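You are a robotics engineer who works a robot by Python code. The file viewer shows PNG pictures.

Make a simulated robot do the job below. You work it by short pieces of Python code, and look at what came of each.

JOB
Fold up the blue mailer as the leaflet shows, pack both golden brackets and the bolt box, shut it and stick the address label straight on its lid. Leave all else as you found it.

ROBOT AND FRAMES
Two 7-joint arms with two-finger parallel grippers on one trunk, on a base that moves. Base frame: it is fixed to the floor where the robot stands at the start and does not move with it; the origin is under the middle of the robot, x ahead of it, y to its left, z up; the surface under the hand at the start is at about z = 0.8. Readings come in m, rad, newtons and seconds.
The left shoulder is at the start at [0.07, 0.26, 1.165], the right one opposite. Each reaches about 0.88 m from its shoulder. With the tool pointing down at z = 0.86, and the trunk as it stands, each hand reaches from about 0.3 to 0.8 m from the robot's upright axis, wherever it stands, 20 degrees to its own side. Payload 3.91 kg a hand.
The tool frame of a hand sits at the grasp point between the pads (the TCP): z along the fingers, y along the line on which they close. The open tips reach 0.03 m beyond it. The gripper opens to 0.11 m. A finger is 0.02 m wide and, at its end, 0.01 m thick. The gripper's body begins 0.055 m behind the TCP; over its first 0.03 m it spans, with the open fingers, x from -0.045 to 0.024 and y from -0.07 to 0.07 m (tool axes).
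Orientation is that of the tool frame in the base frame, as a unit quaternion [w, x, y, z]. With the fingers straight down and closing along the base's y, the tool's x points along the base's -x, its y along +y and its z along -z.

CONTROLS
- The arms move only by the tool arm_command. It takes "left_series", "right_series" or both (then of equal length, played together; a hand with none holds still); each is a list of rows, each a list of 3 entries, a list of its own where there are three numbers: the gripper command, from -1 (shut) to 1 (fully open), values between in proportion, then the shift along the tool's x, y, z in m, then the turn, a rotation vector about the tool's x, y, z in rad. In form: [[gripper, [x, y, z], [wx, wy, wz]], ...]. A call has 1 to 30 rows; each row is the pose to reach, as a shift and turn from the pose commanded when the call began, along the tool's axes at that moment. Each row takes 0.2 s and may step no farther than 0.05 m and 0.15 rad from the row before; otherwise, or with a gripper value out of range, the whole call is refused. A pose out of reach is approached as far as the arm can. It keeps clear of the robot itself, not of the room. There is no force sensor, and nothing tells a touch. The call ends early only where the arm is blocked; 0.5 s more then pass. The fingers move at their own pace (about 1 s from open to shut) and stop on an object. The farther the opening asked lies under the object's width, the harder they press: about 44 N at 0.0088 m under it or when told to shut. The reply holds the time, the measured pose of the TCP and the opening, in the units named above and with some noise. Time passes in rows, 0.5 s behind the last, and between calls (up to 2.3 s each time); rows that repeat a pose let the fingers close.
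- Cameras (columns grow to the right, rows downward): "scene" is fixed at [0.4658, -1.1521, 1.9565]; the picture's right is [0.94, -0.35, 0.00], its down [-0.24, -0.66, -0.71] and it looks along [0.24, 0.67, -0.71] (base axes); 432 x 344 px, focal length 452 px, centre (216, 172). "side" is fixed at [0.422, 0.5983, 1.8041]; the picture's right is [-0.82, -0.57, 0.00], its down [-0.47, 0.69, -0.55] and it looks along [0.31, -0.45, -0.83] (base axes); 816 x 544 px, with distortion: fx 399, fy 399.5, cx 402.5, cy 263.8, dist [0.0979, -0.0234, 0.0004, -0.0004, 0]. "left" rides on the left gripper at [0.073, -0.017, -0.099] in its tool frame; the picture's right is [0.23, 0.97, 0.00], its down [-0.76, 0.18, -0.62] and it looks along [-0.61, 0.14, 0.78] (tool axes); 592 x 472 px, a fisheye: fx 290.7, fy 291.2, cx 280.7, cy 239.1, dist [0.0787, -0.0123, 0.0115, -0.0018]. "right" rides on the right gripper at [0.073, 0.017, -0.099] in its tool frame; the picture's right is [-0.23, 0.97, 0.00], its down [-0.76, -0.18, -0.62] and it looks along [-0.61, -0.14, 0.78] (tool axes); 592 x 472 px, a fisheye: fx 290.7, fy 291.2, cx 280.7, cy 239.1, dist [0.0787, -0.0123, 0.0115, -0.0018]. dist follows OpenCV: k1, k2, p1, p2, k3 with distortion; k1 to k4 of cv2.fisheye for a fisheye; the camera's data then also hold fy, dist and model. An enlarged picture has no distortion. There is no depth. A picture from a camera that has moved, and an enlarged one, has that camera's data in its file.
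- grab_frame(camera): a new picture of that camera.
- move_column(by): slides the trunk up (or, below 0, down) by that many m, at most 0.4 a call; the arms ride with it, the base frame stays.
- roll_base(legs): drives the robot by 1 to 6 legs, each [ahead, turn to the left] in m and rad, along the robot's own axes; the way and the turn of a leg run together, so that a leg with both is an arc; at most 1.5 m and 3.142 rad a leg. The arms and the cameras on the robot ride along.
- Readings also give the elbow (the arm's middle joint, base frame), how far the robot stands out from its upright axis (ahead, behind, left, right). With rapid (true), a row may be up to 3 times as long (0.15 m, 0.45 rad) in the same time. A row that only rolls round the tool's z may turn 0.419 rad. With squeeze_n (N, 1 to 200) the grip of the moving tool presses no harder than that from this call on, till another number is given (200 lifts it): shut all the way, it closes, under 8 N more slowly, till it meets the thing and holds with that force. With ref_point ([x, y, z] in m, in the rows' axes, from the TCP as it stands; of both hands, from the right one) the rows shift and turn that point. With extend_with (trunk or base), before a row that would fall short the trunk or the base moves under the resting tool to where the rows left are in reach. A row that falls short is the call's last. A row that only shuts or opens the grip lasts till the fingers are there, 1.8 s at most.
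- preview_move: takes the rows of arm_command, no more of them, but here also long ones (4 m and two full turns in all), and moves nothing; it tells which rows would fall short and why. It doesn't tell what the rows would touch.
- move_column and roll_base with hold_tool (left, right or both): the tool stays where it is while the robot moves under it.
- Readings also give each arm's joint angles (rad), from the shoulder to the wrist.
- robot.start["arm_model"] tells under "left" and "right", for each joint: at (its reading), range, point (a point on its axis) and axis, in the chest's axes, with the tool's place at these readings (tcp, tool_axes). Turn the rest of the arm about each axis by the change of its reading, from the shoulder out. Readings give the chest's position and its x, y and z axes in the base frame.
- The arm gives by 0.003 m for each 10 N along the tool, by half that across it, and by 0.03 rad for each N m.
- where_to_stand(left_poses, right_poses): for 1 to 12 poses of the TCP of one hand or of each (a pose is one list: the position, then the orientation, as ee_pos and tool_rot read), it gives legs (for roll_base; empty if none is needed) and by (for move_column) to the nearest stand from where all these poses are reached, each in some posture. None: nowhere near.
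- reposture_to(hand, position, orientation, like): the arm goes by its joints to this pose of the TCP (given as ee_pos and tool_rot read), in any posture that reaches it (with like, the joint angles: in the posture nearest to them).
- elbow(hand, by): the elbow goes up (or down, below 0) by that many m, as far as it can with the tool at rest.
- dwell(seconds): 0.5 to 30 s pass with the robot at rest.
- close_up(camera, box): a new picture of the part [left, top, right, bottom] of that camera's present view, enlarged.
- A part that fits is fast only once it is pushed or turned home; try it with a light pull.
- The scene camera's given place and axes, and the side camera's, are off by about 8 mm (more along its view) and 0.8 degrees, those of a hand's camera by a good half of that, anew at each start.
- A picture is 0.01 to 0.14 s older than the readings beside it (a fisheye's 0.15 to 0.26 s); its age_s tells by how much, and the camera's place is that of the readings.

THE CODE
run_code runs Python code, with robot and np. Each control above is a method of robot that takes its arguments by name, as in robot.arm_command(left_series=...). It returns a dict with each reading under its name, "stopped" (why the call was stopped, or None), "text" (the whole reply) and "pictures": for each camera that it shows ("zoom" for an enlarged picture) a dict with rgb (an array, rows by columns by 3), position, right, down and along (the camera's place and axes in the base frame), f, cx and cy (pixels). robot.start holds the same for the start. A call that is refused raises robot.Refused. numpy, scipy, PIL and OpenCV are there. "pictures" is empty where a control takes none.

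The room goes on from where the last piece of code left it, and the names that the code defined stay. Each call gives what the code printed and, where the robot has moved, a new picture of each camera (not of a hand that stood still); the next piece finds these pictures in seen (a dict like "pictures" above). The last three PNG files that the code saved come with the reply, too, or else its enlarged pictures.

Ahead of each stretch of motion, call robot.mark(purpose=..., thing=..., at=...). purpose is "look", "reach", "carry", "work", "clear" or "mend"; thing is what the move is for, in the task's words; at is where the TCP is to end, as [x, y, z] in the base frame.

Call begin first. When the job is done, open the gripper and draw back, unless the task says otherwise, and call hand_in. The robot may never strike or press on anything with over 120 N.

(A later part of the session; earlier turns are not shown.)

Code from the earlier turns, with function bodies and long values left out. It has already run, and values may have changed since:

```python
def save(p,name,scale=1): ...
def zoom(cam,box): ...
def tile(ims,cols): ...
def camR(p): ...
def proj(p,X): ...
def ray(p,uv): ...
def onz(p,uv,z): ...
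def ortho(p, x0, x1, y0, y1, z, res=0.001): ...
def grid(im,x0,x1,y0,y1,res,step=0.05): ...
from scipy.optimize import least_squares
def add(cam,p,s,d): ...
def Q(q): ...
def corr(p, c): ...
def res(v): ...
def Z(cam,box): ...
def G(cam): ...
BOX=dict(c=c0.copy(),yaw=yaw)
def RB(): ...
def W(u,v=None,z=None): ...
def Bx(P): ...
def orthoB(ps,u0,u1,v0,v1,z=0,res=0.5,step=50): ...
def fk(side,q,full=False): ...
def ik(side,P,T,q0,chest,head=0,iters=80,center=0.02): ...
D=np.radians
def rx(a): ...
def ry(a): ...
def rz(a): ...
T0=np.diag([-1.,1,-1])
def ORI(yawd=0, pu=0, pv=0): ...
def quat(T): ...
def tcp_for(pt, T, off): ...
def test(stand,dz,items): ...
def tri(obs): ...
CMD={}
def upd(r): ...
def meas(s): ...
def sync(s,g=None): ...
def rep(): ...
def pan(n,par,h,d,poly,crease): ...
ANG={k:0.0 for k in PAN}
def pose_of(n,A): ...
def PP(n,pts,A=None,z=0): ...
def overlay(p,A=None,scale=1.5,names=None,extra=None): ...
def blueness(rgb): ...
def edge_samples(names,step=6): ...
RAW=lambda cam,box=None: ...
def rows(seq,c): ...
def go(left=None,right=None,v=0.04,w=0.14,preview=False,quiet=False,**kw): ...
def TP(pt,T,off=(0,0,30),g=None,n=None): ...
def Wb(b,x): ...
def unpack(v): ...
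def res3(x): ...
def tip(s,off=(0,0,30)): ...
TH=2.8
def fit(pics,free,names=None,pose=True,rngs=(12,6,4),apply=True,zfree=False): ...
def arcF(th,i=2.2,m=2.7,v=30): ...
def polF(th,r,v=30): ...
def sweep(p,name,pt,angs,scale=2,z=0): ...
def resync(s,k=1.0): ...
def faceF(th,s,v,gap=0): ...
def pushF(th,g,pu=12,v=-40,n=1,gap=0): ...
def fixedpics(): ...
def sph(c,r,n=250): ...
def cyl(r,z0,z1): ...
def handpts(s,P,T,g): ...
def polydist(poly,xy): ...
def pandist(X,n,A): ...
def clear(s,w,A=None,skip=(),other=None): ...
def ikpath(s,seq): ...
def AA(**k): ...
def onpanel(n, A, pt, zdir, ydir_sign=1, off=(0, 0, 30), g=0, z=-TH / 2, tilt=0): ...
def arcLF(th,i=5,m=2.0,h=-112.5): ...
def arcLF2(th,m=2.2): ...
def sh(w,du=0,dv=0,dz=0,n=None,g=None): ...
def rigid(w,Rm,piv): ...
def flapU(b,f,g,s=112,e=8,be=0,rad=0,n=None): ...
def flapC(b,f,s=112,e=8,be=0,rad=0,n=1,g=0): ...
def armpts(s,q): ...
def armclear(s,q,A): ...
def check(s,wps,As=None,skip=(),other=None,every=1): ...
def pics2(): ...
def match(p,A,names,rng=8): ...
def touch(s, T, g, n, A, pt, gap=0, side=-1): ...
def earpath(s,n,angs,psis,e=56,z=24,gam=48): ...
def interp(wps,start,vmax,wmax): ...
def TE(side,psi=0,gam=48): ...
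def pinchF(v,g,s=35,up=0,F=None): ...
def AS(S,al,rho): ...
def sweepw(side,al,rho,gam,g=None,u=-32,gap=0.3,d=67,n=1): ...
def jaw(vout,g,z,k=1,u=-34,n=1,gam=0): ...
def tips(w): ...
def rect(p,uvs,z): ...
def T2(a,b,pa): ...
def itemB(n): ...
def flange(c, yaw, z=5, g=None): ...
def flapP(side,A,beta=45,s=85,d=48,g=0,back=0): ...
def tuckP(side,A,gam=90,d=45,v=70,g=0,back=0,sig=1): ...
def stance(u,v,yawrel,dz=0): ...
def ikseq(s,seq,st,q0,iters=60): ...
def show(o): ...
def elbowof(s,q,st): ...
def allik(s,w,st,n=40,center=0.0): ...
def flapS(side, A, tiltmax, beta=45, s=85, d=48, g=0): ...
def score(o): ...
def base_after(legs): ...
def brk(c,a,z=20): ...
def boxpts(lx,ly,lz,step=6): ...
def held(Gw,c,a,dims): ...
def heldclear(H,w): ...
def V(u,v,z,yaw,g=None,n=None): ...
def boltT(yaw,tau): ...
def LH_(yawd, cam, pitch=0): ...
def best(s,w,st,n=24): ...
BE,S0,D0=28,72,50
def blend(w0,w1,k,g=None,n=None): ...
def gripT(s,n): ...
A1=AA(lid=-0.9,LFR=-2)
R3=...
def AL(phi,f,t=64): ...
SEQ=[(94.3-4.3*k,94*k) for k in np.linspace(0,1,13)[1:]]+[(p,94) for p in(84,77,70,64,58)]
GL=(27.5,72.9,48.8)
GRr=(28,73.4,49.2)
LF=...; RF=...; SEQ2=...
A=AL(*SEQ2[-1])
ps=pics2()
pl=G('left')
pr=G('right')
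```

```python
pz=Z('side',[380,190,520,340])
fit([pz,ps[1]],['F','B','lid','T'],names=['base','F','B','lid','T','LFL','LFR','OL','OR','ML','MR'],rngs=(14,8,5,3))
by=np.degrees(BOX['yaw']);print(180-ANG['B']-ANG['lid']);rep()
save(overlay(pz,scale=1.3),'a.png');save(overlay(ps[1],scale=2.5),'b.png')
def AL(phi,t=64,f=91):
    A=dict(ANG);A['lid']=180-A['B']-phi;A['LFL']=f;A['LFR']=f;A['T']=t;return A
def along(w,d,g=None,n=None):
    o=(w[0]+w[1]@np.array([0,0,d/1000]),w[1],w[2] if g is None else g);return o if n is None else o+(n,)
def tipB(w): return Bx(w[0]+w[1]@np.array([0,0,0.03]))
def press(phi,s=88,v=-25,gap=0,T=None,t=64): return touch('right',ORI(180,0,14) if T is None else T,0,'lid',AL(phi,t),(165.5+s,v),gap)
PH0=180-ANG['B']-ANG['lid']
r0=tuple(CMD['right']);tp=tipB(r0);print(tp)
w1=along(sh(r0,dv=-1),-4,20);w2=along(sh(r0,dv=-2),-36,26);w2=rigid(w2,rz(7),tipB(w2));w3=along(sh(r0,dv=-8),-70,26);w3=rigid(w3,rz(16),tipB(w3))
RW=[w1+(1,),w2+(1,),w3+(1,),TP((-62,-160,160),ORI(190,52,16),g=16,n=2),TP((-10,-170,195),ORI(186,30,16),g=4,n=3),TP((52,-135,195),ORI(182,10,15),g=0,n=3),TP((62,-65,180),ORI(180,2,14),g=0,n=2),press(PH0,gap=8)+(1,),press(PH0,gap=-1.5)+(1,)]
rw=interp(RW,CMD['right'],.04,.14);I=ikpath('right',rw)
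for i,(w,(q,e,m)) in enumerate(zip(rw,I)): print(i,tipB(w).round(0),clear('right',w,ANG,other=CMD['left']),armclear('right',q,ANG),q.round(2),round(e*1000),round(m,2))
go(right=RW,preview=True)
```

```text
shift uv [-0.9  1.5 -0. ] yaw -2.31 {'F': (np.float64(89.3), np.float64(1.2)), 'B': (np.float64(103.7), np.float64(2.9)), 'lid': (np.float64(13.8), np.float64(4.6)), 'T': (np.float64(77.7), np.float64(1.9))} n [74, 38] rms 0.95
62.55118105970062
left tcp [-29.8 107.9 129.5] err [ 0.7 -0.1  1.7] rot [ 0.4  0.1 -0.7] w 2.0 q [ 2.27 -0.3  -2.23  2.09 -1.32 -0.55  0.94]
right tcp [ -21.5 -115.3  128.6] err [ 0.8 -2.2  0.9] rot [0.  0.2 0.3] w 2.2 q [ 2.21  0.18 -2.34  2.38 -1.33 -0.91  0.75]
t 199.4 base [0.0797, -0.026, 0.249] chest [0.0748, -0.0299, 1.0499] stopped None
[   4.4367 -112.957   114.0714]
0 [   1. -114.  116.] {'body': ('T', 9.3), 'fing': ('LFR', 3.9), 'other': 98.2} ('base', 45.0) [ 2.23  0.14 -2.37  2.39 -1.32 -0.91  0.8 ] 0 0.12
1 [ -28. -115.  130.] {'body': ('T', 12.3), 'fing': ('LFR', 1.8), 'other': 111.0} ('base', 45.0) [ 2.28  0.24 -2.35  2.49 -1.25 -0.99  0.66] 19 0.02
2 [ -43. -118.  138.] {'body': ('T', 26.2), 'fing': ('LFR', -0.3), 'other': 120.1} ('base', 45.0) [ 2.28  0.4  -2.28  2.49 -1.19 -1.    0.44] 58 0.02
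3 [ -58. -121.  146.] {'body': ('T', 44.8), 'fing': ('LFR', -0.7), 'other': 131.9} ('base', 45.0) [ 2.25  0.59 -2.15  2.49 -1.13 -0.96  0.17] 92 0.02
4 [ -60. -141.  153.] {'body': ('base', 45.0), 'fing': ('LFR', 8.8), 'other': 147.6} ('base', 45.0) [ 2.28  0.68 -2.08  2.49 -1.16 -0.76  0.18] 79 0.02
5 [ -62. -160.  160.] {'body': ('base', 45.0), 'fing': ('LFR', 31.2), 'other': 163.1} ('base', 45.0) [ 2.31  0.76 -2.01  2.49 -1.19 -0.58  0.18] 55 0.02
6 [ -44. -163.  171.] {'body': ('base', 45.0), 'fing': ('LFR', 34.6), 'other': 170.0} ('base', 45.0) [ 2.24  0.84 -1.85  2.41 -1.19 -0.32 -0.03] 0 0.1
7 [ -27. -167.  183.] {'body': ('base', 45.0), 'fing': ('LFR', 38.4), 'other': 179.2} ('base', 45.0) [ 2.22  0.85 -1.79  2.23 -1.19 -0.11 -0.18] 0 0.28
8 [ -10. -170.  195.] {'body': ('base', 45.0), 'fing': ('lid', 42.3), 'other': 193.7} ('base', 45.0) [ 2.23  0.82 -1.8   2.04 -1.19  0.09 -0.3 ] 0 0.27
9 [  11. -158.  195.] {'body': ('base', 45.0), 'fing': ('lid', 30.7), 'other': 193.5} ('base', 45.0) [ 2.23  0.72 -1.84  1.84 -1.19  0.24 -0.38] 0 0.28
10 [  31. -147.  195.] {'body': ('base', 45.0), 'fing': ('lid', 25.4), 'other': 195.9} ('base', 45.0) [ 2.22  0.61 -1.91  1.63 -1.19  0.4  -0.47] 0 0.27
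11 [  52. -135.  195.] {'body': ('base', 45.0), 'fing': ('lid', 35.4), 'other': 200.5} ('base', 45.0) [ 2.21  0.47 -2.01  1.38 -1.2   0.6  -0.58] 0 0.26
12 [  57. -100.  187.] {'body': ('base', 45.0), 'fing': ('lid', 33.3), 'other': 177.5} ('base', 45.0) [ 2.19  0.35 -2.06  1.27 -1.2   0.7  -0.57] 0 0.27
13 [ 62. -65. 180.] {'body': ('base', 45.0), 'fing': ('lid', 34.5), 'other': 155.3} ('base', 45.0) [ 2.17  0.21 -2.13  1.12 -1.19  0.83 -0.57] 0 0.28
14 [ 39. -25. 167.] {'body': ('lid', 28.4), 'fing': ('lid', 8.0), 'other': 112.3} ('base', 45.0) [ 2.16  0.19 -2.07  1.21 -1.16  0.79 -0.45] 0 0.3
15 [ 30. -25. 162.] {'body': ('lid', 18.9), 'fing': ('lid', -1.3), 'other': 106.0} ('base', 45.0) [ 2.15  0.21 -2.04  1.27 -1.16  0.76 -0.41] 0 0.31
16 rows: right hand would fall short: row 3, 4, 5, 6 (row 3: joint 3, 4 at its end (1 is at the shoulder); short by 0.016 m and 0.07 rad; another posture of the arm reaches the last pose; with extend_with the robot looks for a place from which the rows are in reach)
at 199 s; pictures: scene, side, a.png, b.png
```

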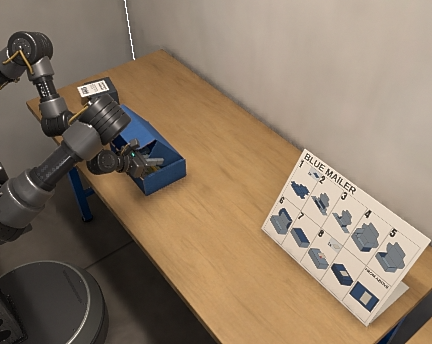

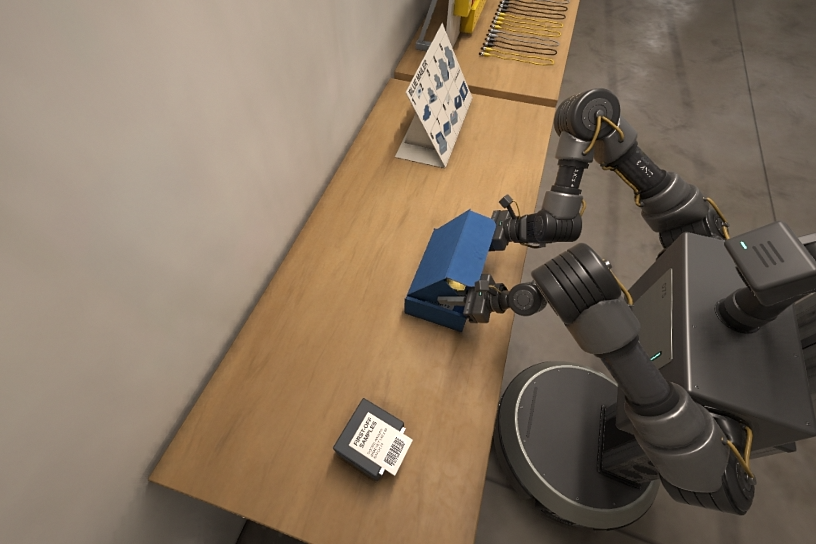

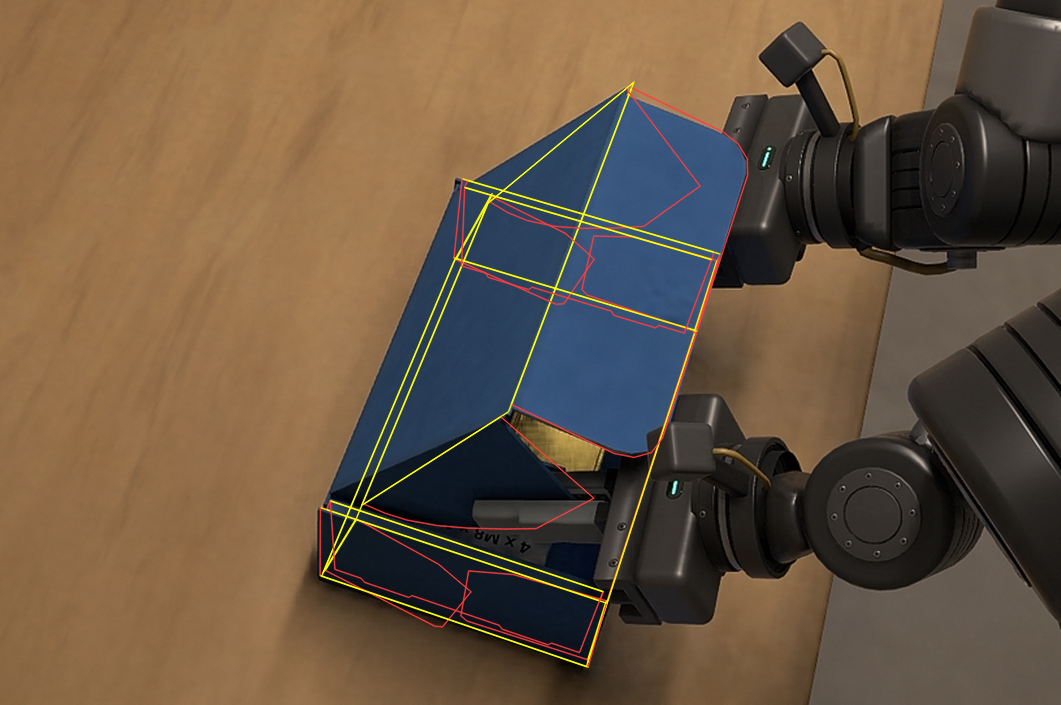

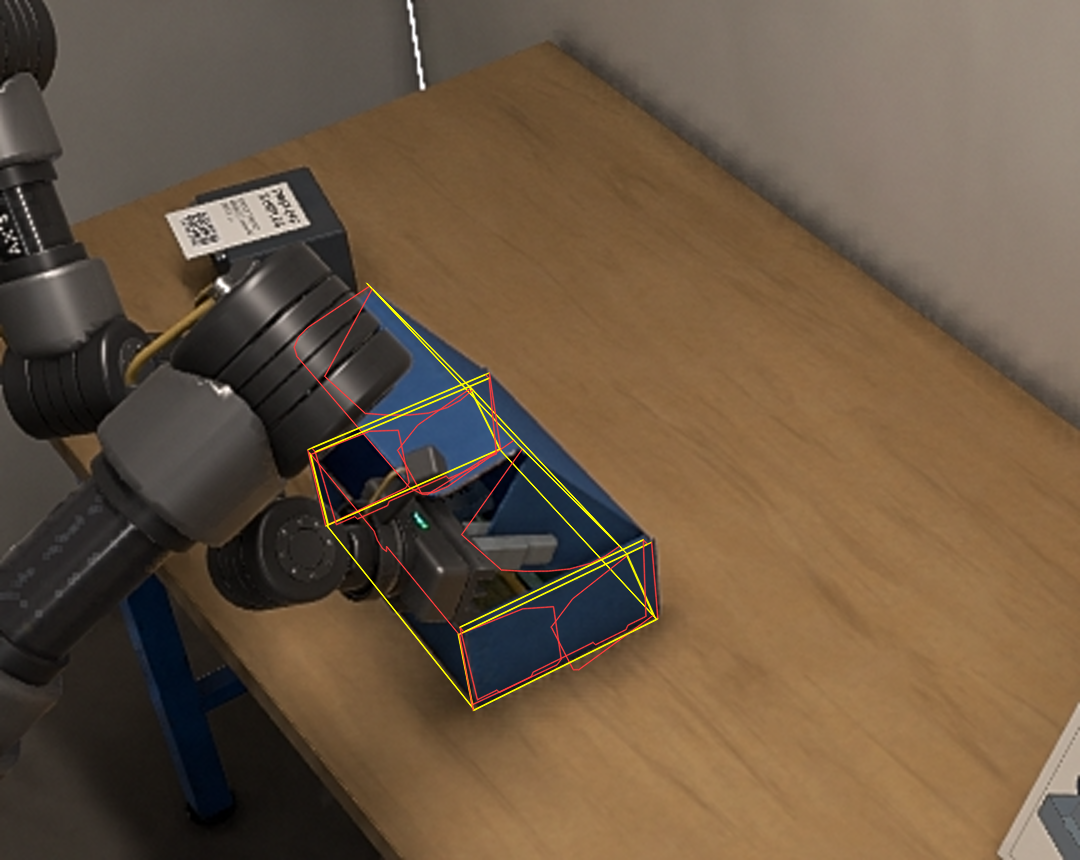

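```python
BOX['yaw']+=D(2.31);BOX['c']=W(0.9,-1.5,0)
ANG.update(B=90,lid=35,T=64,F=89,LFL=93,LFR=93)
BOX['c']=W(3,0,0);BOX['yaw']-=D(0.6)
fit([pz,ps[1]],['lid','T'],names=['base','F','lid','T','LFL','LFR','OL','OR'],rngs=(5,4,3))
by=np.degrees(BOX['yaw']);PH0=180-ANG['B']-ANG['lid'];print(PH0);rep()
save(overlay(pz,scale=1.3),'a.png');save(overlay(ps[1],scale=2.5),'b.png')
print(gripT('left','LFL')[0].round(1),gripT('right','LFR')[0].round(1))
```

```text
shift uv [-2.5 -1.6  0. ] yaw -0.48 {'lid': (np.float64(36.5), np.float64(0.3)), 'T': (np.float64(65.5), np.float64(1.2))} n [69, 28] rms 0.95
53.526506315725676
left tcp [-28.9 111.6 129.5] err [ 0.7 -0.1  1.7] rot [ 0.4  0.1 -0.7] w 2.0 q [ 2.27 -0.3  -2.23  2.09 -1.32 -0.55  0.94]
right tcp [ -25.4 -111.7  128.6] err [ 0.7 -2.2  0.9] rot [0.  0.2 0.3] w 2.2 q [ 2.21  0.18 -2.34  2.38 -1.33 -0.91  0.75]
t 199.4 base [0.0797, -0.026, 0.249] chest [0.0748, -0.0299, 1.0499] stopped None
[269.5 176.1  -1.2] [ 266.7 -173.8   -1.2]
at 199 s; pictures: a.png, b.png
```

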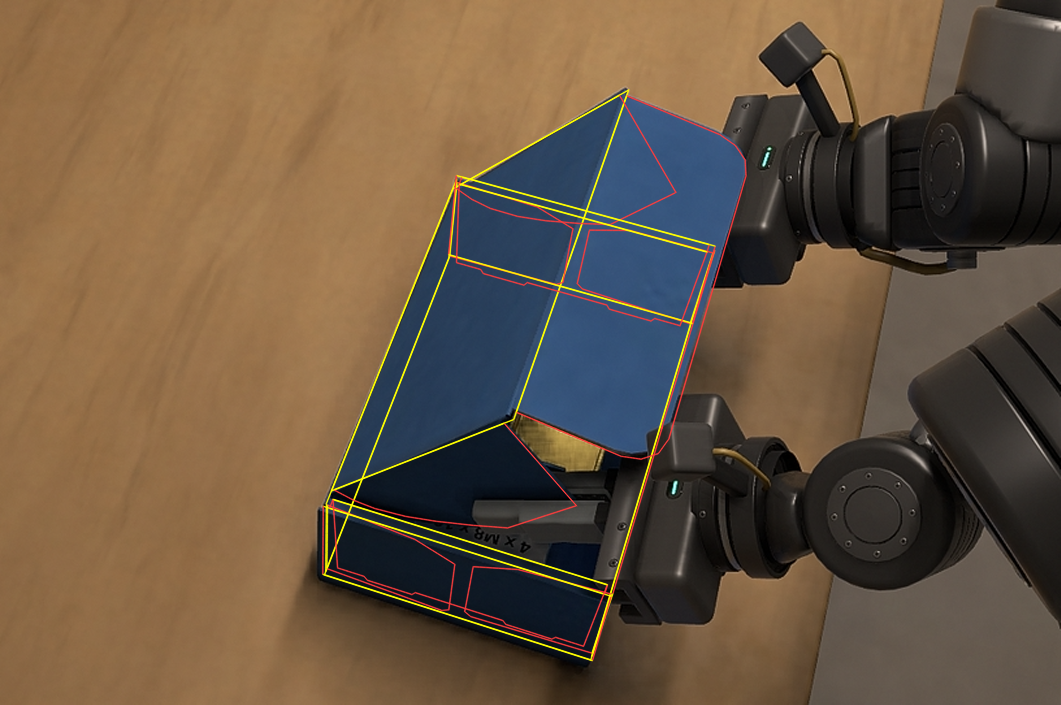

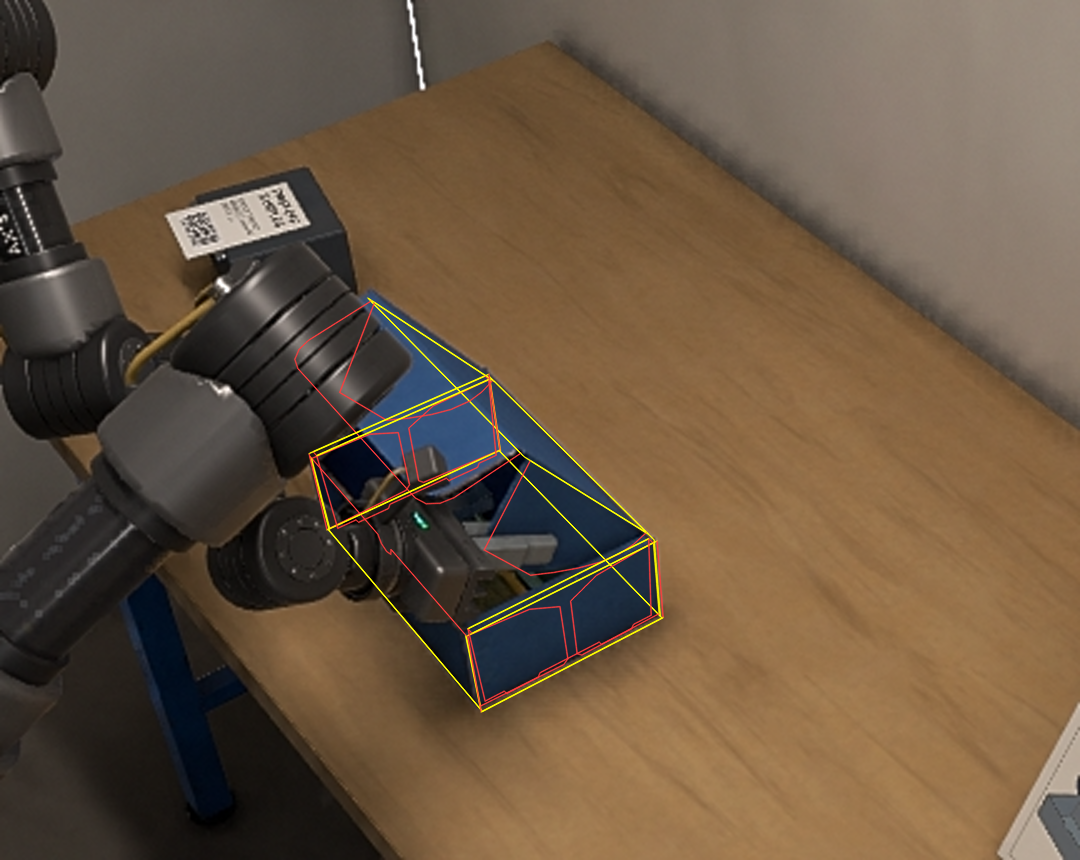

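```python
z1=Z('scene',[128,132,200,200]);z2=Z('side',[395,255,495,340]);z3=Z('side',[415,195,515,270])
save(overlay(z1,scale=2.5,names=['base','OR','lid','F']),'a.png');save(overlay(z2,scale=1.5,names=['base','OL','lid','F']),'b.png');save(overlay(z3,scale=1.5,names=['lid','T']),'c.png')
```

```text
at 199 s; pictures: a.png, b.png, c.png
```

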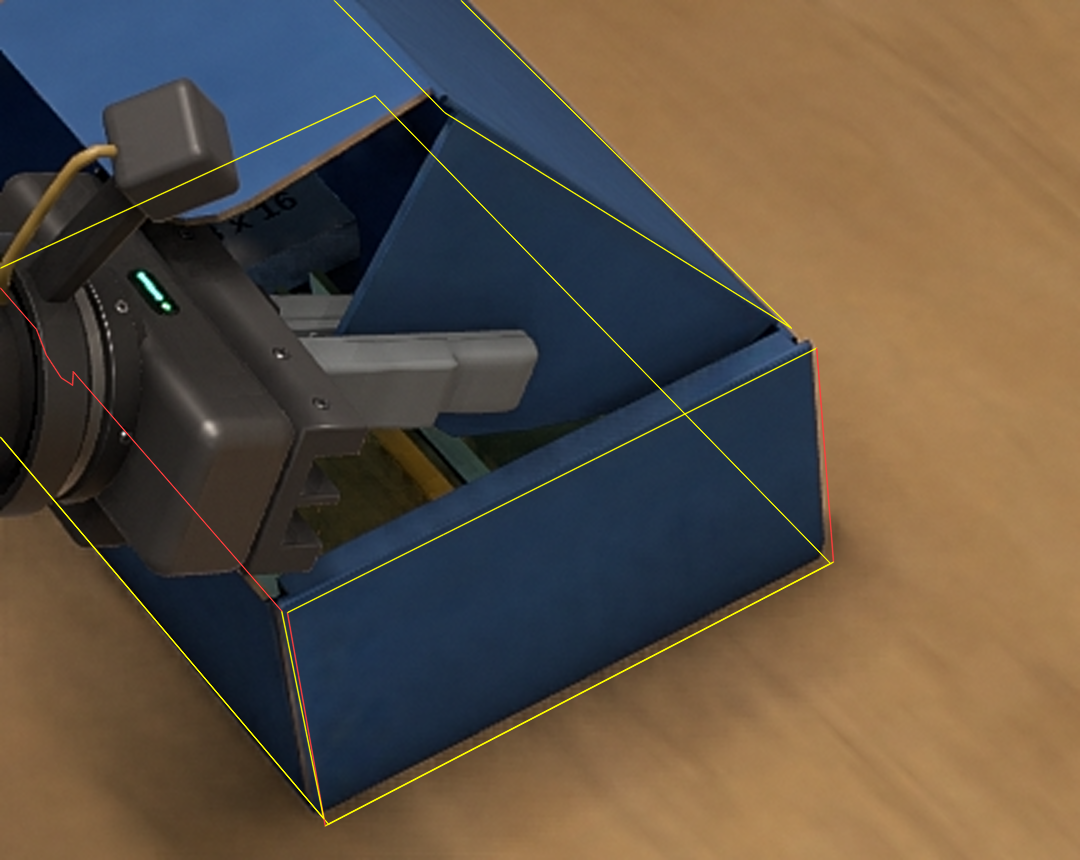

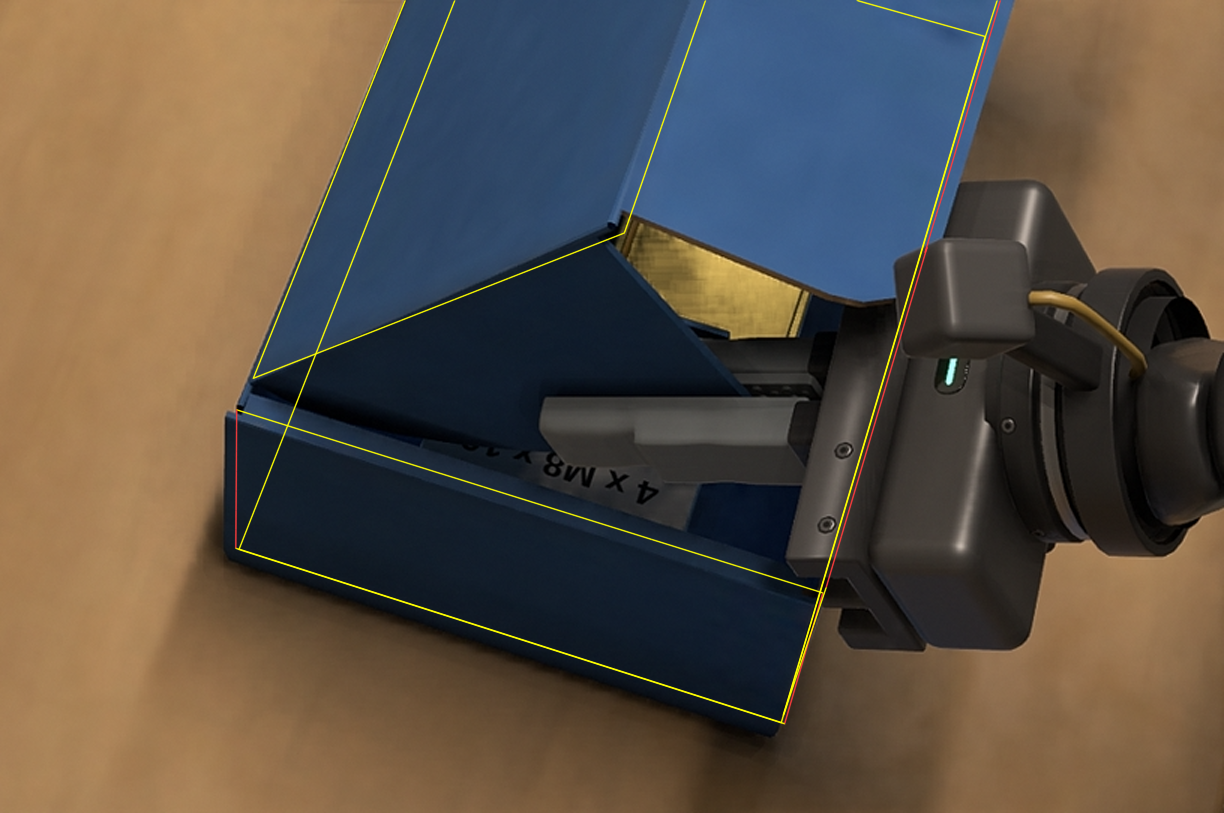

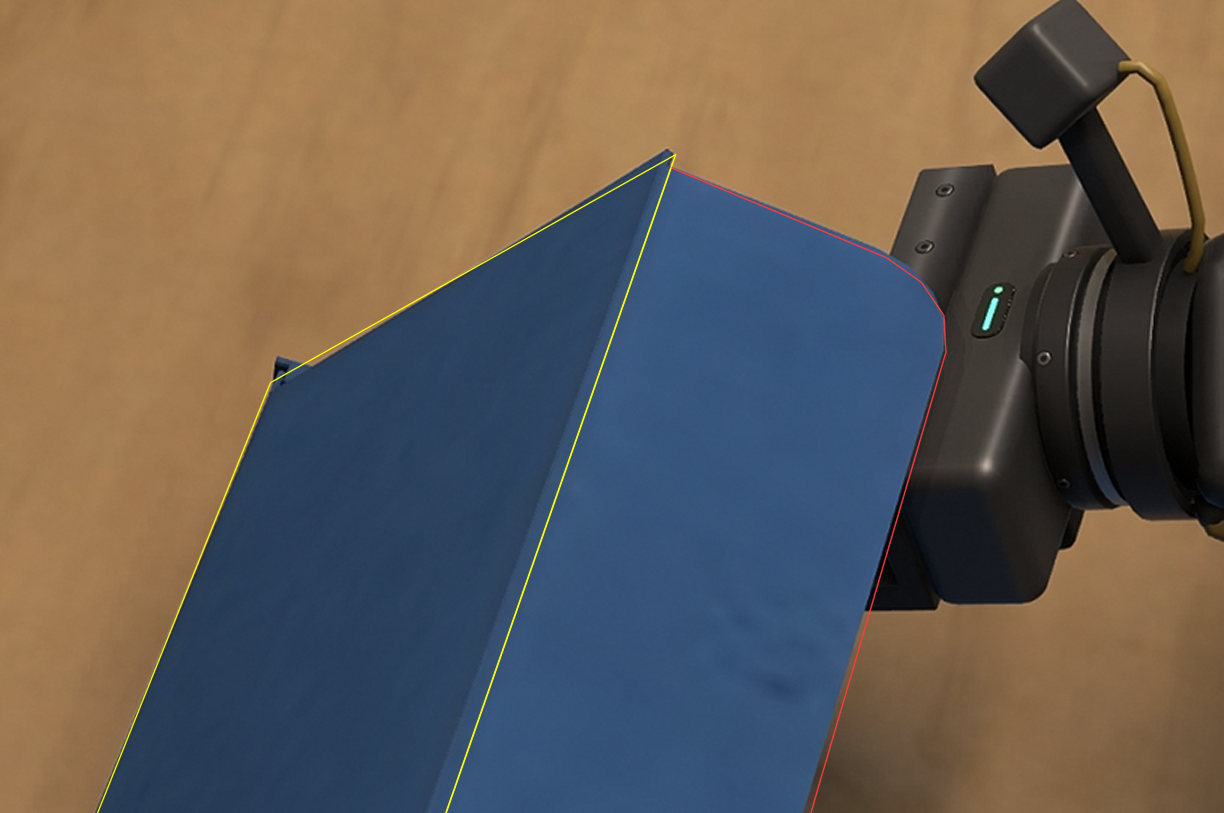

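```python
def ptfit(obs,free=('lid',),apply=True):
    b0=np.r_[BOX['c'],BOX['yaw']];A0=dict(ANG)
    def f(x):
        b=b0+np.r_[x[0]/1000,x[1]/1000,0,D(x[2])];A=dict(A0);A.update(zip(free,x[3:]));r=[]
        for p,sc,uv,pt in obs:
            X=np.array(pt,float) if not isinstance(pt[0],str) else PP(pt[0],pt[1],A,pt[2])
            Xw=Wb(b,X[None])[0];r.append((proj(p,Xw)-np.array(uv)/sc)*np.linalg.norm(Xw-p['position'])/p['f']*1000)
        return np.concatenate([np.ravel(a) for a in r])
    s=least_squares(f,np.r_[0,0,0,[A0[k] for k in free]]);x=s.x
    print('shift',(RB().T@np.r_[x[:2],0]).round(1),'yaw',x[2].round(2),dict(zip(free,x[3:].round(1))),'res',s.fun.round(1))
    if apply: BOX['c']=b0[:3]+np.r_[x[:2]/1000,0];BOX['yaw']=b0[3]+D(x[2]);ANG.update(zip(free,x[3:]))
obs=[(z1,2.5,(326,812),(-83,-127.4,-1)),(z1,2.5,(824,553),(83,-127.4,-1)),(z1,2.5,(283,607),(-83,-127.4,82.3)),(z1,2.5,(813,346),(83,-127.4,82.3)),(z1,2.5,(443,100),('lid',(325.5,-115),-TH/2)),
(z2,1.5,(226,414),(83,127.4,82.3)),(z2,1.5,(226,556),(83,127.4,-1)),(z2,1.5,(777,736),(-83,127.4,-1)),(z2,1.5,(819,606),(-83,127.4,82.3)),(z2,1.5,(613,224),('lid',(325.5,115),-TH/2)),(z3,1.5,(669,152),('lid',(325.5,-115),-TH/2)),(z3,1.5,(276,358),(83,-127.4,82.3))]
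ptfit(obs);by=np.degrees(BOX['yaw']);PH0=180-ANG['B']-ANG['lid'];print(PH0);rep()
print(gripT('left','LFL')[0].round(1),gripT('right','LFR')[0].round(1))
AX=AA(LFR=88,T=64)
r0=(meas('right')[0],CMD['right'][1],0);tp=tipB(r0);print(tp,(RB().T@r0[1]).round(2))
def ex(k,g,vin,back,yaw,pitch,n=1,dz=0):
    # k=-1 right, 1 left; the inner finger's pad tip at |v|=vin, 'back' mm out along the old finger line; yaw: wrist swung outward; pitch: tilt from vertical
    T=RB()@rz(-k*yaw)@ry(-pitch)@rz(180)@T0;p=TP0[k]+back*np.array([-np.sin(D(63)),0,np.cos(D(63))]);p[1]=k*vin;p[2]+=dz
    return TP(p,T,(0,k*g/2,30),g,n)
TP0={-1:tp.copy(),1:tipB((meas('left')[0],CMD['left'][1]))}
cand=[ex(-1,22,102,2,-3,63),ex(-1,48,100,8,2,63),ex(-1,72,98,14,9,62),ex(-1,90,96,24,16,58),ex(-1,90,96,38,22,52),ex(-1,86,100,56,25,45),ex(-1,70,108,74,24,38),ex(-1,52,135,80,20,32)]
I=ikpath('right',cand)
for i,(w,(q,e,m)) in enumerate(zip(cand,I)): print(i,tipB(w).round(0),clear('right',w,AX,other=CMD['left']),clear('right',w,AX,('LFR',))['fing'],q.round(2),round(e*1000),round(m,2))
go(right=cand,preview=True)
```

```text
shift [0.5 2.7 0. ] yaw -0.25 {'lid': np.float64(35.5)} res [-1.1  2.5  2.1  1.8  0.3  0.5  0.5  0.1  0.7 -0.3  0.7  1.7  0.6  0.4  0.  -0.1 -1.2  0.  -0.9  2.7 -1.   1.1  0.6 -1.1]
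54.472544572707974
left tcp [-29.9 108.8 129.5] err [ 0.7 -0.1  1.7] rot [ 0.4  0.1 -0.7] w 2.0 q [ 2.27 -0.3  -2.23  2.09 -1.32 -0.55  0.94]
right tcp [ -25.4 -114.5  128.6] err [ 0.7 -2.2  0.9] rot [0.  0.2 0.3] w 2.2 q [ 2.21  0.18 -2.34  2.38 -1.33 -0.91  0.75]
t 199.4 base [0.0797, -0.026, 0.249] chest [0.0748, -0.0299, 1.0499] stopped None
[269.1 178.8   1.5] [ 265.8 -175.3   -4.1]
[   1.2972 -114.9089  114.9589] [[ 0.45 -0.03  0.89]
 [-0.05 -1.   -0.01]
 [ 0.89 -0.04 -0.45]]
0 [  -1. -113.  116.] {'body': ('T', 9.0), 'fing': ('LFR', 2.4), 'other': 91.8} ('MR', 23.3) [ 2.23  0.09 -2.39  2.38 -1.33 -0.88  0.83] 0 0.13
1 [  -5. -124.  119.] {'body': ('T', 10.2), 'fing': ('LFR', 14.4), 'other': 115.9} ('T', 31.6) [ 2.2   0.28 -2.31  2.42 -1.29 -0.96  0.57] 0 0.1
2 [  -6. -134.  121.] {'body': ('T', 9.2), 'fing': ('LFR', 11.6), 'other': 136.7} ('T', 26.8) [ 2.05  0.65 -2.02  2.42 -1.17 -0.94 -0.03] 0 0.1
3 [  -8. -139.  126.] {'body': ('T', 4.7), 'fing': ('LFR', 10.7), 'other': 139.9} ('T', 17.7) [ 1.92  0.86 -1.77  2.38 -1.06 -0.74 -0.46] 0 0.14
4 [ -16. -138.  132.] {'body': ('T', 3.6), 'fing': ('T', 9.8), 'other': 138.0} ('T', 9.8) [ 1.92  0.9  -1.68  2.33 -1.06 -0.51 -0.6 ] 0 0.18
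5 [ -30. -139.  140.] {'body': ('T', 18.6), 'fing': ('T', 6.7), 'other': 139.9} ('T', 6.7) [ 2.01  0.89 -1.69  2.3  -1.11 -0.3  -0.6 ] 0 0.21
6 [ -50. -140.  149.] {'body': ('T', 34.1), 'fing': ('T', 8.9), 'other': 145.4} ('T', 8.9) [ 2.14  0.83 -1.76  2.3  -1.17 -0.14 -0.5 ] 0 0.22
7 [ -61. -159.  151.] {'body': ('T', 42.0), 'fing': ('LFR', 18.9), 'other': 165.9} ('T', 21.9) [ 2.22  0.81 -1.83  2.27 -1.21 -0.02 -0.44] 0 0.25
9 rows: every row is in reach
at 199 s; pictures: scene, side
```

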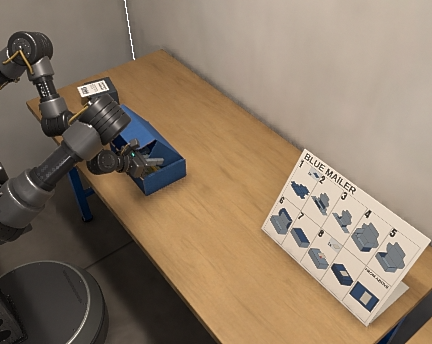

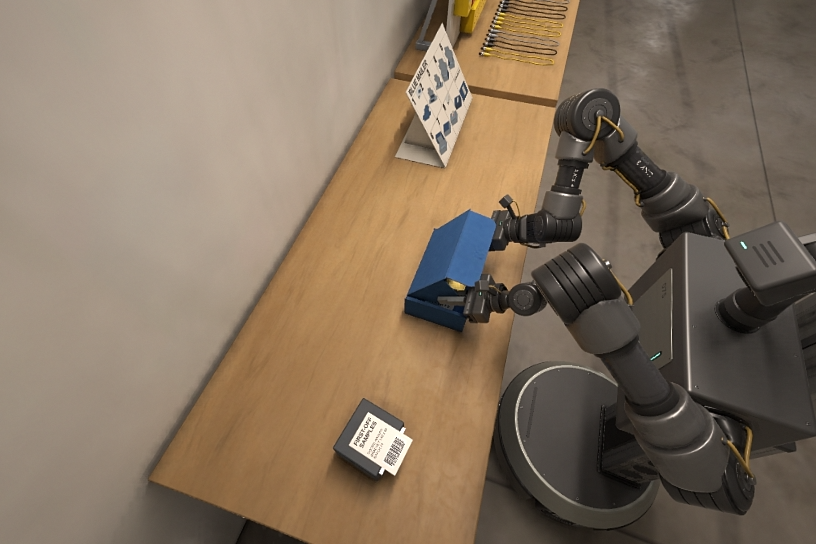

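```python
CAMOFF=RB()@np.array([0.0005,0.0028,0])   # fixed-camera frame minus robot frame
BOX['c']=BOX['c']-CAMOFF
ANG.update(T=64,LFR=88,LFL=93)
def AL(phi,t=64,f=88.5):
    A=dict(ANG);A['lid']=180-A['B']-phi;A['LFL']=f;A['LFR']=f;A['T']=t;return A
resync('right',0.5)
TP0={-1:tipB((meas('right')[0],CMD['right'][1])),1:tipB((meas('left')[0],CMD['left'][1]))}
RW=[(CMD['right'][0],CMD['right'][1],30,1),ex(-1,50,97,7,2,63,dz=-2),ex(-1,70,97,14,9,62,dz=-4),ex(-1,88,96,24,16,58,dz=-5),ex(-1,90,97,38,22,53,dz=-5),ex(-1,86,101,56,25,46,dz=-5),ex(-1,70,110,74,24,39,dz=-4),ex(-1,52,140,78,20,32,dz=0),
    TP((-25,-175,175),ORI(192,20,15),g=20,n=2),TP((42,-150,190),ORI(186,10,15),g=0,n=2),TP((62,-80,182),ORI(180,4,14),g=0,n=2),press(PH0,gap=9)+(2,),press(PH0,gap=-1)+(1,)]
rw=interp(RW,CMD['right'],.04,.14);I=ikpath('right',rw);bad=False
for i,(w,(q,e,m)) in enumerate(zip(rw,I)):
    cl=clear('right',w,ANG,other=CMD['left']);print(i,tipB(w).round(0),cl,armclear('right',q,ANG),round(e*1000),round(m,2))
    if i<len(rw)-1: bad|=min(cl['body'][1],cl['fing'][1])<5
if not bad and go(right=RW,preview=True):
    robot.mark(purpose='reach',thing='top of the lid',at=[float(x) for x in RW[-1][0]])
    go(right=RW)
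    pz=Z('side',[380,190,520,340]);z1=Z('scene',[100,95,210,200]);pr=G('right')
    save(overlay(pr),'a.png');save(overlay(z1,scale=2.5),'b.png');save(overlay(pz,scale=1.3),'c.png')
```

```text
0 [   1. -111.  115.] {'body': ('T', 7.4), 'fing': ('LFR', 6.0), 'other': 98.4} ('base', 45.0) 0 0.14
1 [  -4. -122.  116.] {'body': ('T', 11.9), 'fing': ('LFR', 17.4), 'other': 116.7} ('base', 45.0) 0 0.1
2 [  -5. -132.  117.] {'body': ('T', 12.7), 'fing': ('LFR', 12.5), 'other': 137.4} ('base', 45.0) 0 0.1
3 [  -7. -138.  121.] {'body': ('T', 8.4), 'fing': ('LFR', 10.5), 'other': 142.8} ('base', 45.0) 0 0.14
4 [ -15. -139.  127.] {'body': ('T', 4.7), 'fing': ('LFR', 10.4), 'other': 141.9} ('base', 45.0) 0 0.17
5 [ -30. -140.  135.] {'body': ('T', 15.5), 'fing': ('T', 10.7), 'other': 143.6} ('base', 45.0) 0 0.2
6 [ -50. -142.  145.] {'body': ('T', 31.5), 'fing': ('LFR', 12.6), 'other': 150.1} ('base', 45.0) 0 0.2
7 [ -59. -164.  150.] {'body': ('T', 41.9), 'fing': ('LFR', 18.6), 'other': 173.5} ('base', 45.0) 0 0.25
8 [ -42. -170.  163.] {'body': ('base', 45.0), 'fing': ('LFR', 24.0), 'other': 189.1} ('base', 45.0) 0 0.26
9 [ -25. -175.  175.] {'body': ('base', 45.0), 'fing': ('LFR', 37.3), 'other': 202.4} ('base', 45.0) 0 0.26
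10 [   9. -163.  182.] {'body': ('base', 45.0), 'fing': ('lid', 31.4), 'other': 203.1} ('base', 45.0) 0 0.26
11 [  42. -150.  190.] {'body': ('base', 45.0), 'fing': ('LFR', 32.3), 'other': 209.4} ('base', 45.0) 0 0.26
12 [  52. -115.  186.] {'body': ('base', 45.0), 'fing': ('LFR', 25.6), 'other': 186.2} ('base', 45.0) 0 0.26
13 [ 62. -80. 182.] {'body': ('base', 45.0), 'fing': ('lid', 30.5), 'other': 169.3} ('base', 45.0) 0 0.27
14 [ 55. -52. 174.] {'body': ('base', 45.0), 'fing': ('lid', 19.7), 'other': 144.6} ('base', 45.0) 0 0.29
15 [ 47. -25. 165.] {'body': ('lid', 38.9), 'fing': ('lid', 9.0), 'other': 122.1} ('base', 45.0) 0 0.3
16 [ 39. -25. 159.] {'body': ('lid', 28.9), 'fing': ('lid', -1.0), 'other': 115.7} ('base', 45.0) 0 0.31
at 199 s; pictures: none, as the robot has not moved
```

```python
RW[4]=ex(-1,90,97,40,22,54,dz=-7)
rw=interp(RW,CMD['right'],.04,.14);cl=[clear('right',w,ANG) for w in rw[:-1]];mn=min(min(c_['body'][1],c_['fing'][1]) for c_ in cl);print(mn,cl[4])
if mn>=5 and go(right=RW,preview=True):
    robot.mark(purpose='reach',thing='top of the lid',at=[float(x) for x in RW[-1][0]])
    go(right=RW)
    pz=Z('side',[380,190,520,340]);z1=Z('scene',[100,95,210,200]);pr=G('right')
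    def fixd(p): q=dict(p);q['position']=np.array(p['position'])-CAMOFF;return q
    save(overlay(pr),'a.png');save(overlay(fixd(z1),scale=2.5),'b.png');save(overlay(fixd(pz),scale=1.3),'c.png')
```

```text
6.0 {'body': ('T', 7.6), 'fing': ('LFR', 11.1)}
18 rows: every row is in reach
left tcp [-29.8 111.8 129.2] err [0.3 0.1 1.4] rot [ 0.1  0.6 -0.5] w 2.0 q [ 2.27 -0.3  -2.23  2.09 -1.31 -0.54  0.94]
right tcp [ 40.8 -32.2 190.1] err [1.9 0.  1.5] rot [ 0.6 -0.1  0.1] w 0.0 q [ 2.12  0.2  -2.    1.18 -1.24  0.75 -0.52]
t 203.9 base [0.0797, -0.026, 0.249] chest [0.0756, -0.0304, 1.0502] stopped None
at 204 s; pictures: scene, right, side, a.png, b.png, c.png
```

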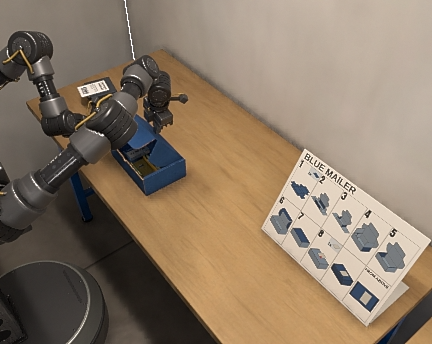

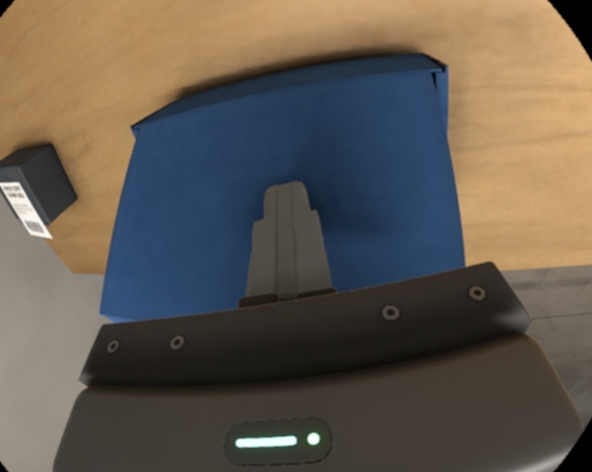

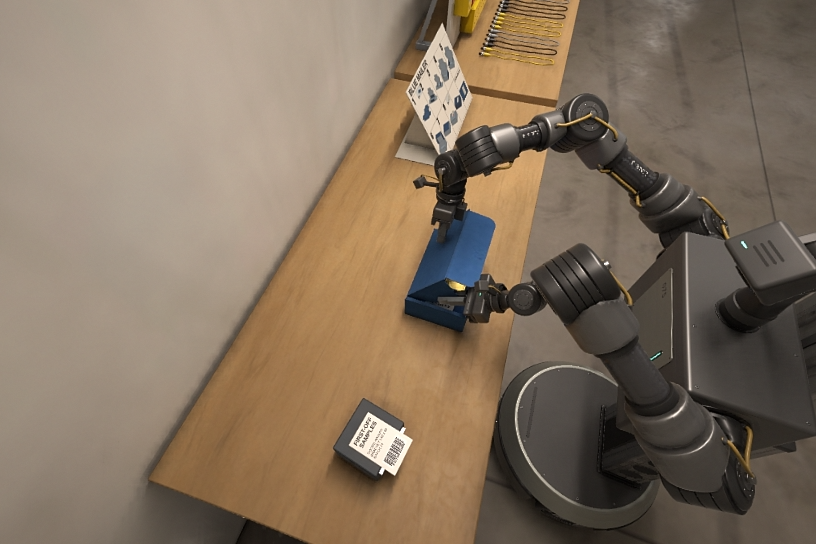

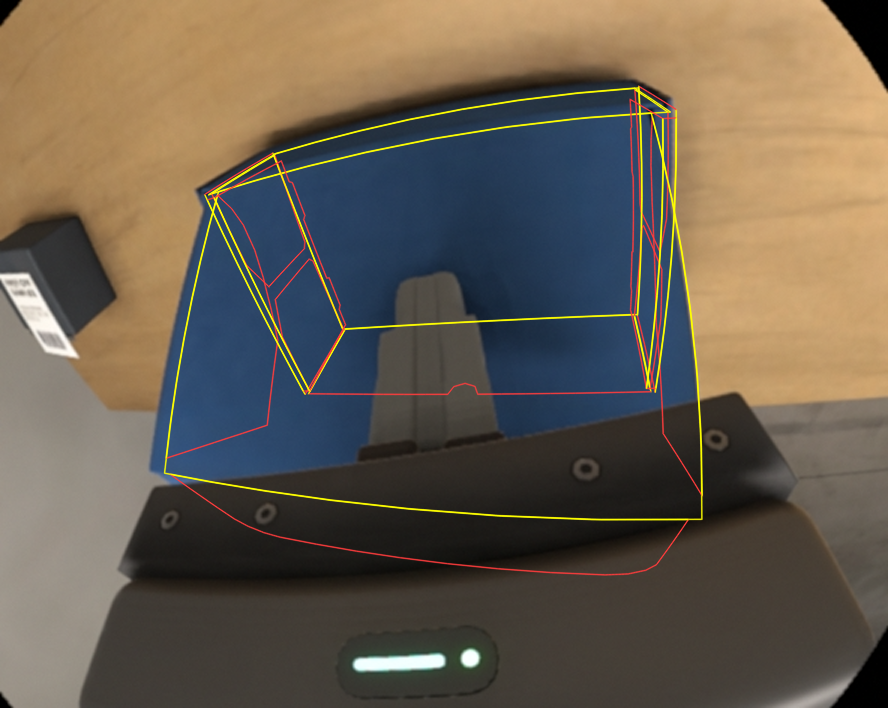

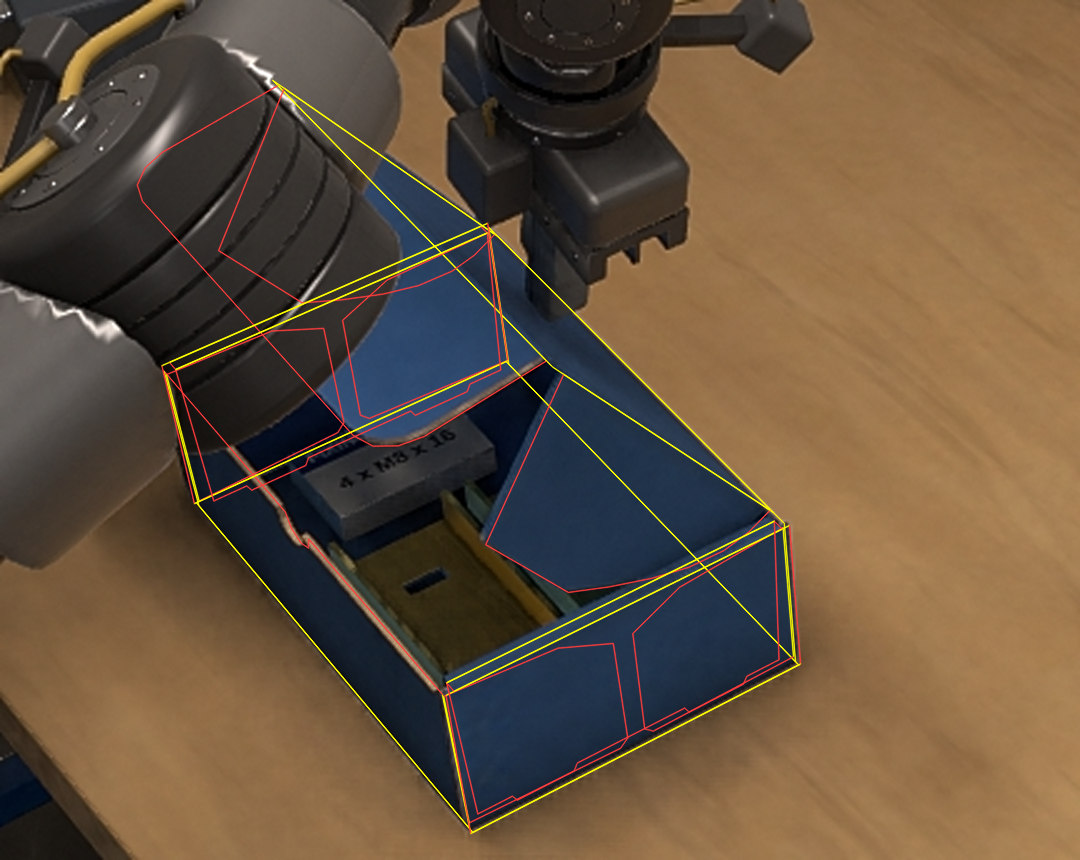

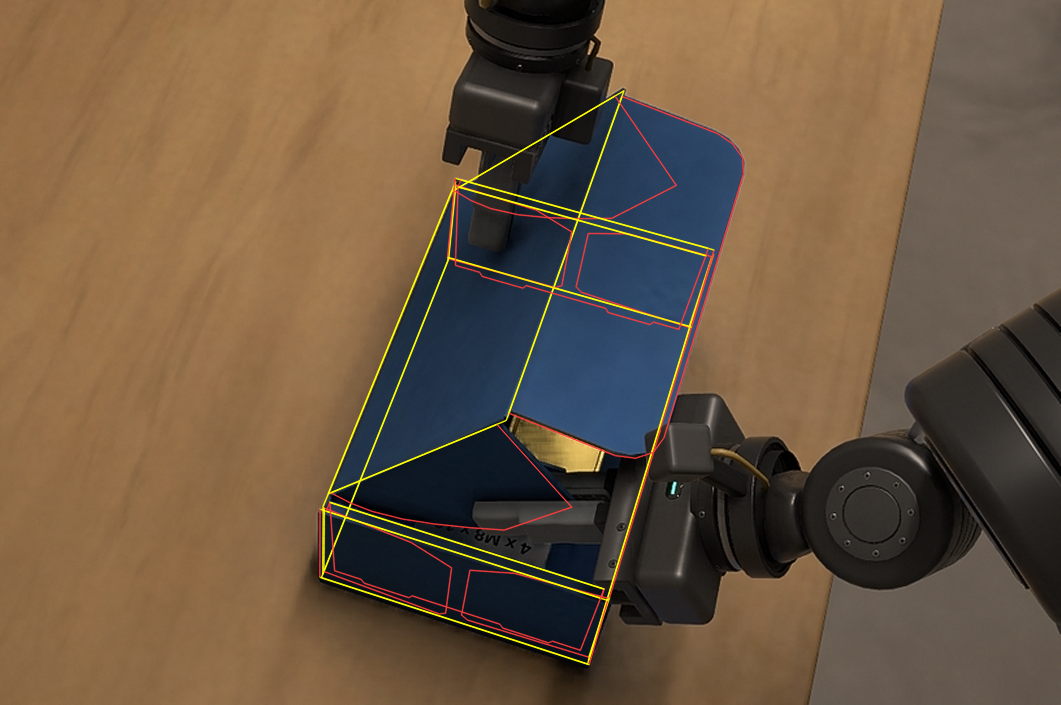

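```python
ANG['LFL']=88
TPU=ORI(180,10,-18)
def push(phi,t,d=52,v=14,gap=0): return touch('left',TPU,0,'T',AL(phi,t),(325.5+d,v),gap)
LW=[(CMD['left'][0],CMD['left'][1],28,1),ex(1,34,99,20,3,63,dz=-2),ex(1,38,99,46,9,61,dz=-4),ex(1,38,106,74,14,56,dz=-5),ex(1,30,142,82,14,48,dz=0),
    TP((-76,168,195),ORI(172,34,-14),g=10,n=2),TP((-72,135,240),ORI(176,20,-16),g=0,n=2),TP((-66,60,238),ORI(180,12,-18),g=0,n=2),push(PH0,64,gap=8)+(1,),push(PH0,64,gap=0)+(1,)]
rw=interp(LW,CMD['left'],.04,.14);I=ikpath('left',rw);bad=False
for i,(w,(q,e,m)) in enumerate(zip(rw,I)):
    cl=clear('left',w,ANG,other=CMD['right']);print(i,tipB(w).round(0),cl,armclear('left',q,ANG),round(e*1000),round(m,2))
    if i<len(rw)-1: bad|=min(cl['body'][1],cl['fing'][1])<4.5 or cl['other']<15
CL=[(54,70),(49,78),(44,86),(39,94),(35,100),(32,104)]
CR=[press(p,88-0.25*(PH0-p),gap=-2.5,t=t)+(1,) for p,t in CL];CLw=[push(p,t,gap=-0.04*(t-64))+(1,) for p,t in CL]
for (p,t),l,r_ in zip(CL,CLw,CR): print(p,t,tipB(l).round(0),tipB(r_).round(0),clear('left',l,AL(p,t),('T',),r_),clear('right',r_,AL(p,t),('lid',)))
if not bad and go(left=LW+CLw,right=[tuple(CMD['right'])+(len(rw),)]+CR,preview=True):
    robot.mark(purpose='reach',thing='tuck flap of the lid',at=[float(x) for x in LW[-1][0]])
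    go(left=LW)
    pz=Z('side',[380,190,520,340]);z1=Z('scene',[100,95,210,200]);pl=G('left')
    save(overlay(pl),'a.png');save(overlay(fixd(z1),scale=2.5),'b.png');save(overlay(G('right')),'c.png')
```

```text
0 [ -4. 113. 114.] {'body': ('T', 8.2), 'fing': ('LFL', 5.6), 'other': 112.5} ('base', 45.0) 0 0.1
1 [-20. 116. 123.] {'body': ('T', 13.6), 'fing': ('LFL', 14.4), 'other': 117.6} ('base', 45.0) 0 0.13
2 [-41. 118. 133.] {'body': ('T', 20.8), 'fing': ('LFL', 15.8), 'other': 126.6} ('base', 45.0) 0 0.18
3 [-64. 124. 144.] {'body': ('T', 43.6), 'fing': ('LFL', 18.5), 'other': 145.7} ('base', 45.0) 0 0.11
4 [-72. 157. 153.] {'body': ('base', 45.0), 'fing': ('LFL', 28.6), 'other': 176.9} ('base', 45.0) 0 0.11
5 [-73. 160. 167.] {'body': ('base', 45.0), 'fing': ('T', 31.7), 'other': 174.3} ('base', 45.0) 0 0.15
6 [-75. 164. 181.] {'body': ('base', 45.0), 'fing': ('T', 36.6), 'other': 173.6} ('base', 45.0) 0 0.21
7 [-76. 168. 195.] {'body': ('base', 45.0), 'fing': ('T', 41.5), 'other': 174.7} ('base', 45.0) 0 0.27
8 [-74. 152. 217.] {'body': ('base', 45.0), 'fing': ('T', 33.1), 'other': 156.2} ('base', 45.0) 0 0.33
9 [-72. 135. 240.] {'body': ('base', 45.0), 'fing': ('T', 40.2), 'other': 140.2} ('base', 45.0) 0 0.34
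10 [-69.  98. 239.] {'body': ('base', 45.0), 'fing': ('T', 30.5), 'other': 109.0} ('base', 45.0) 0 0.37
11 [-66.  60. 238.] {'body': ('base', 45.0), 'fing': ('T', 29.7), 'other': 83.3} ('base', 45.0) 0 0.39
12 [-65.  37. 227.] {'body': ('base', 45.0), 'fing': ('T', 18.8), 'other': 76.1} ('base', 45.0) 0 0.4
13 [-64.  14. 216.] {'body': ('base', 45.0), 'fing': ('T', 8.0), 'other': 60.6} ('base', 45.0) 0 0.41
14 [-63.  14. 208.] {'body': ('base', 45.0), 'fing': ('T', -0.0), 'other': 57.1} ('base', 45.0) 0 0.41
54 70 [-63.  14. 202.] [ 37. -25. 158.] {'body': ('base', 45.0), 'fing': ('lid', 40.4), 'other': 55.0} {'body': ('lid', 28.0), 'fing': ('T', 36.8)}
49 78 [-72.  14. 184.] [ 31. -25. 153.] {'body': ('base', 45.0), 'fing': ('lid', 39.6), 'other': 55.4} {'body': ('lid', 33.6), 'fing': ('T', 42.5)}
44 86 [-77.  14. 165.] [ 26. -25. 147.] {'body': ('base', 45.0), 'fing': ('lid', 36.7), 'other': 54.0} {'body': ('lid', 38.9), 'fing': ('base', 45.0)}
39 94 [-80.  14. 145.] [ 21. -25. 141.] {'body': ('T', 38.9), 'fing': ('lid', 31.2), 'other': 50.6} {'body': ('base', 45.0), 'fing': ('base', 45.0)}
35 100 [-80.  14. 131.] [ 18. -25. 135.] {'body': ('T', 30.1), 'fing': ('lid', 25.7), 'other': 46.8} {'body': ('base', 45.0), 'fing': ('base', 45.0)}
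32 104 [-79.  14. 120.] [ 15. -25. 131.] {'body': ('lid', 24.0), 'fing': ('lid', 21.0), 'other': 44.5} {'body': ('base', 45.0), 'fing': ('base', 45.0)}
21 rows: every row is in reach
left tcp [-67.2  21.8 237.1] err [ 1.  -1.3  0.9] rot [ 0.2  0.1 -0.4] w 0.3 q [ 2.32  0.04 -1.88  1.6  -0.92  0.54  0.22]
right tcp [ 39.8 -33.3 189.6] err [ 0.9 -1.1  1. ] rot [0.4 0.1 0.1] w 0.0 q [ 2.12  0.2  -2.    1.18 -1.24  0.75 -0.52]
t 208.0 base [0.0797, -0.026, 0.249] chest [0.0761, -0.0289, 1.0485] stopped None
at 208 s; pictures: scene, left, side, a.png, b.png, c.png
```

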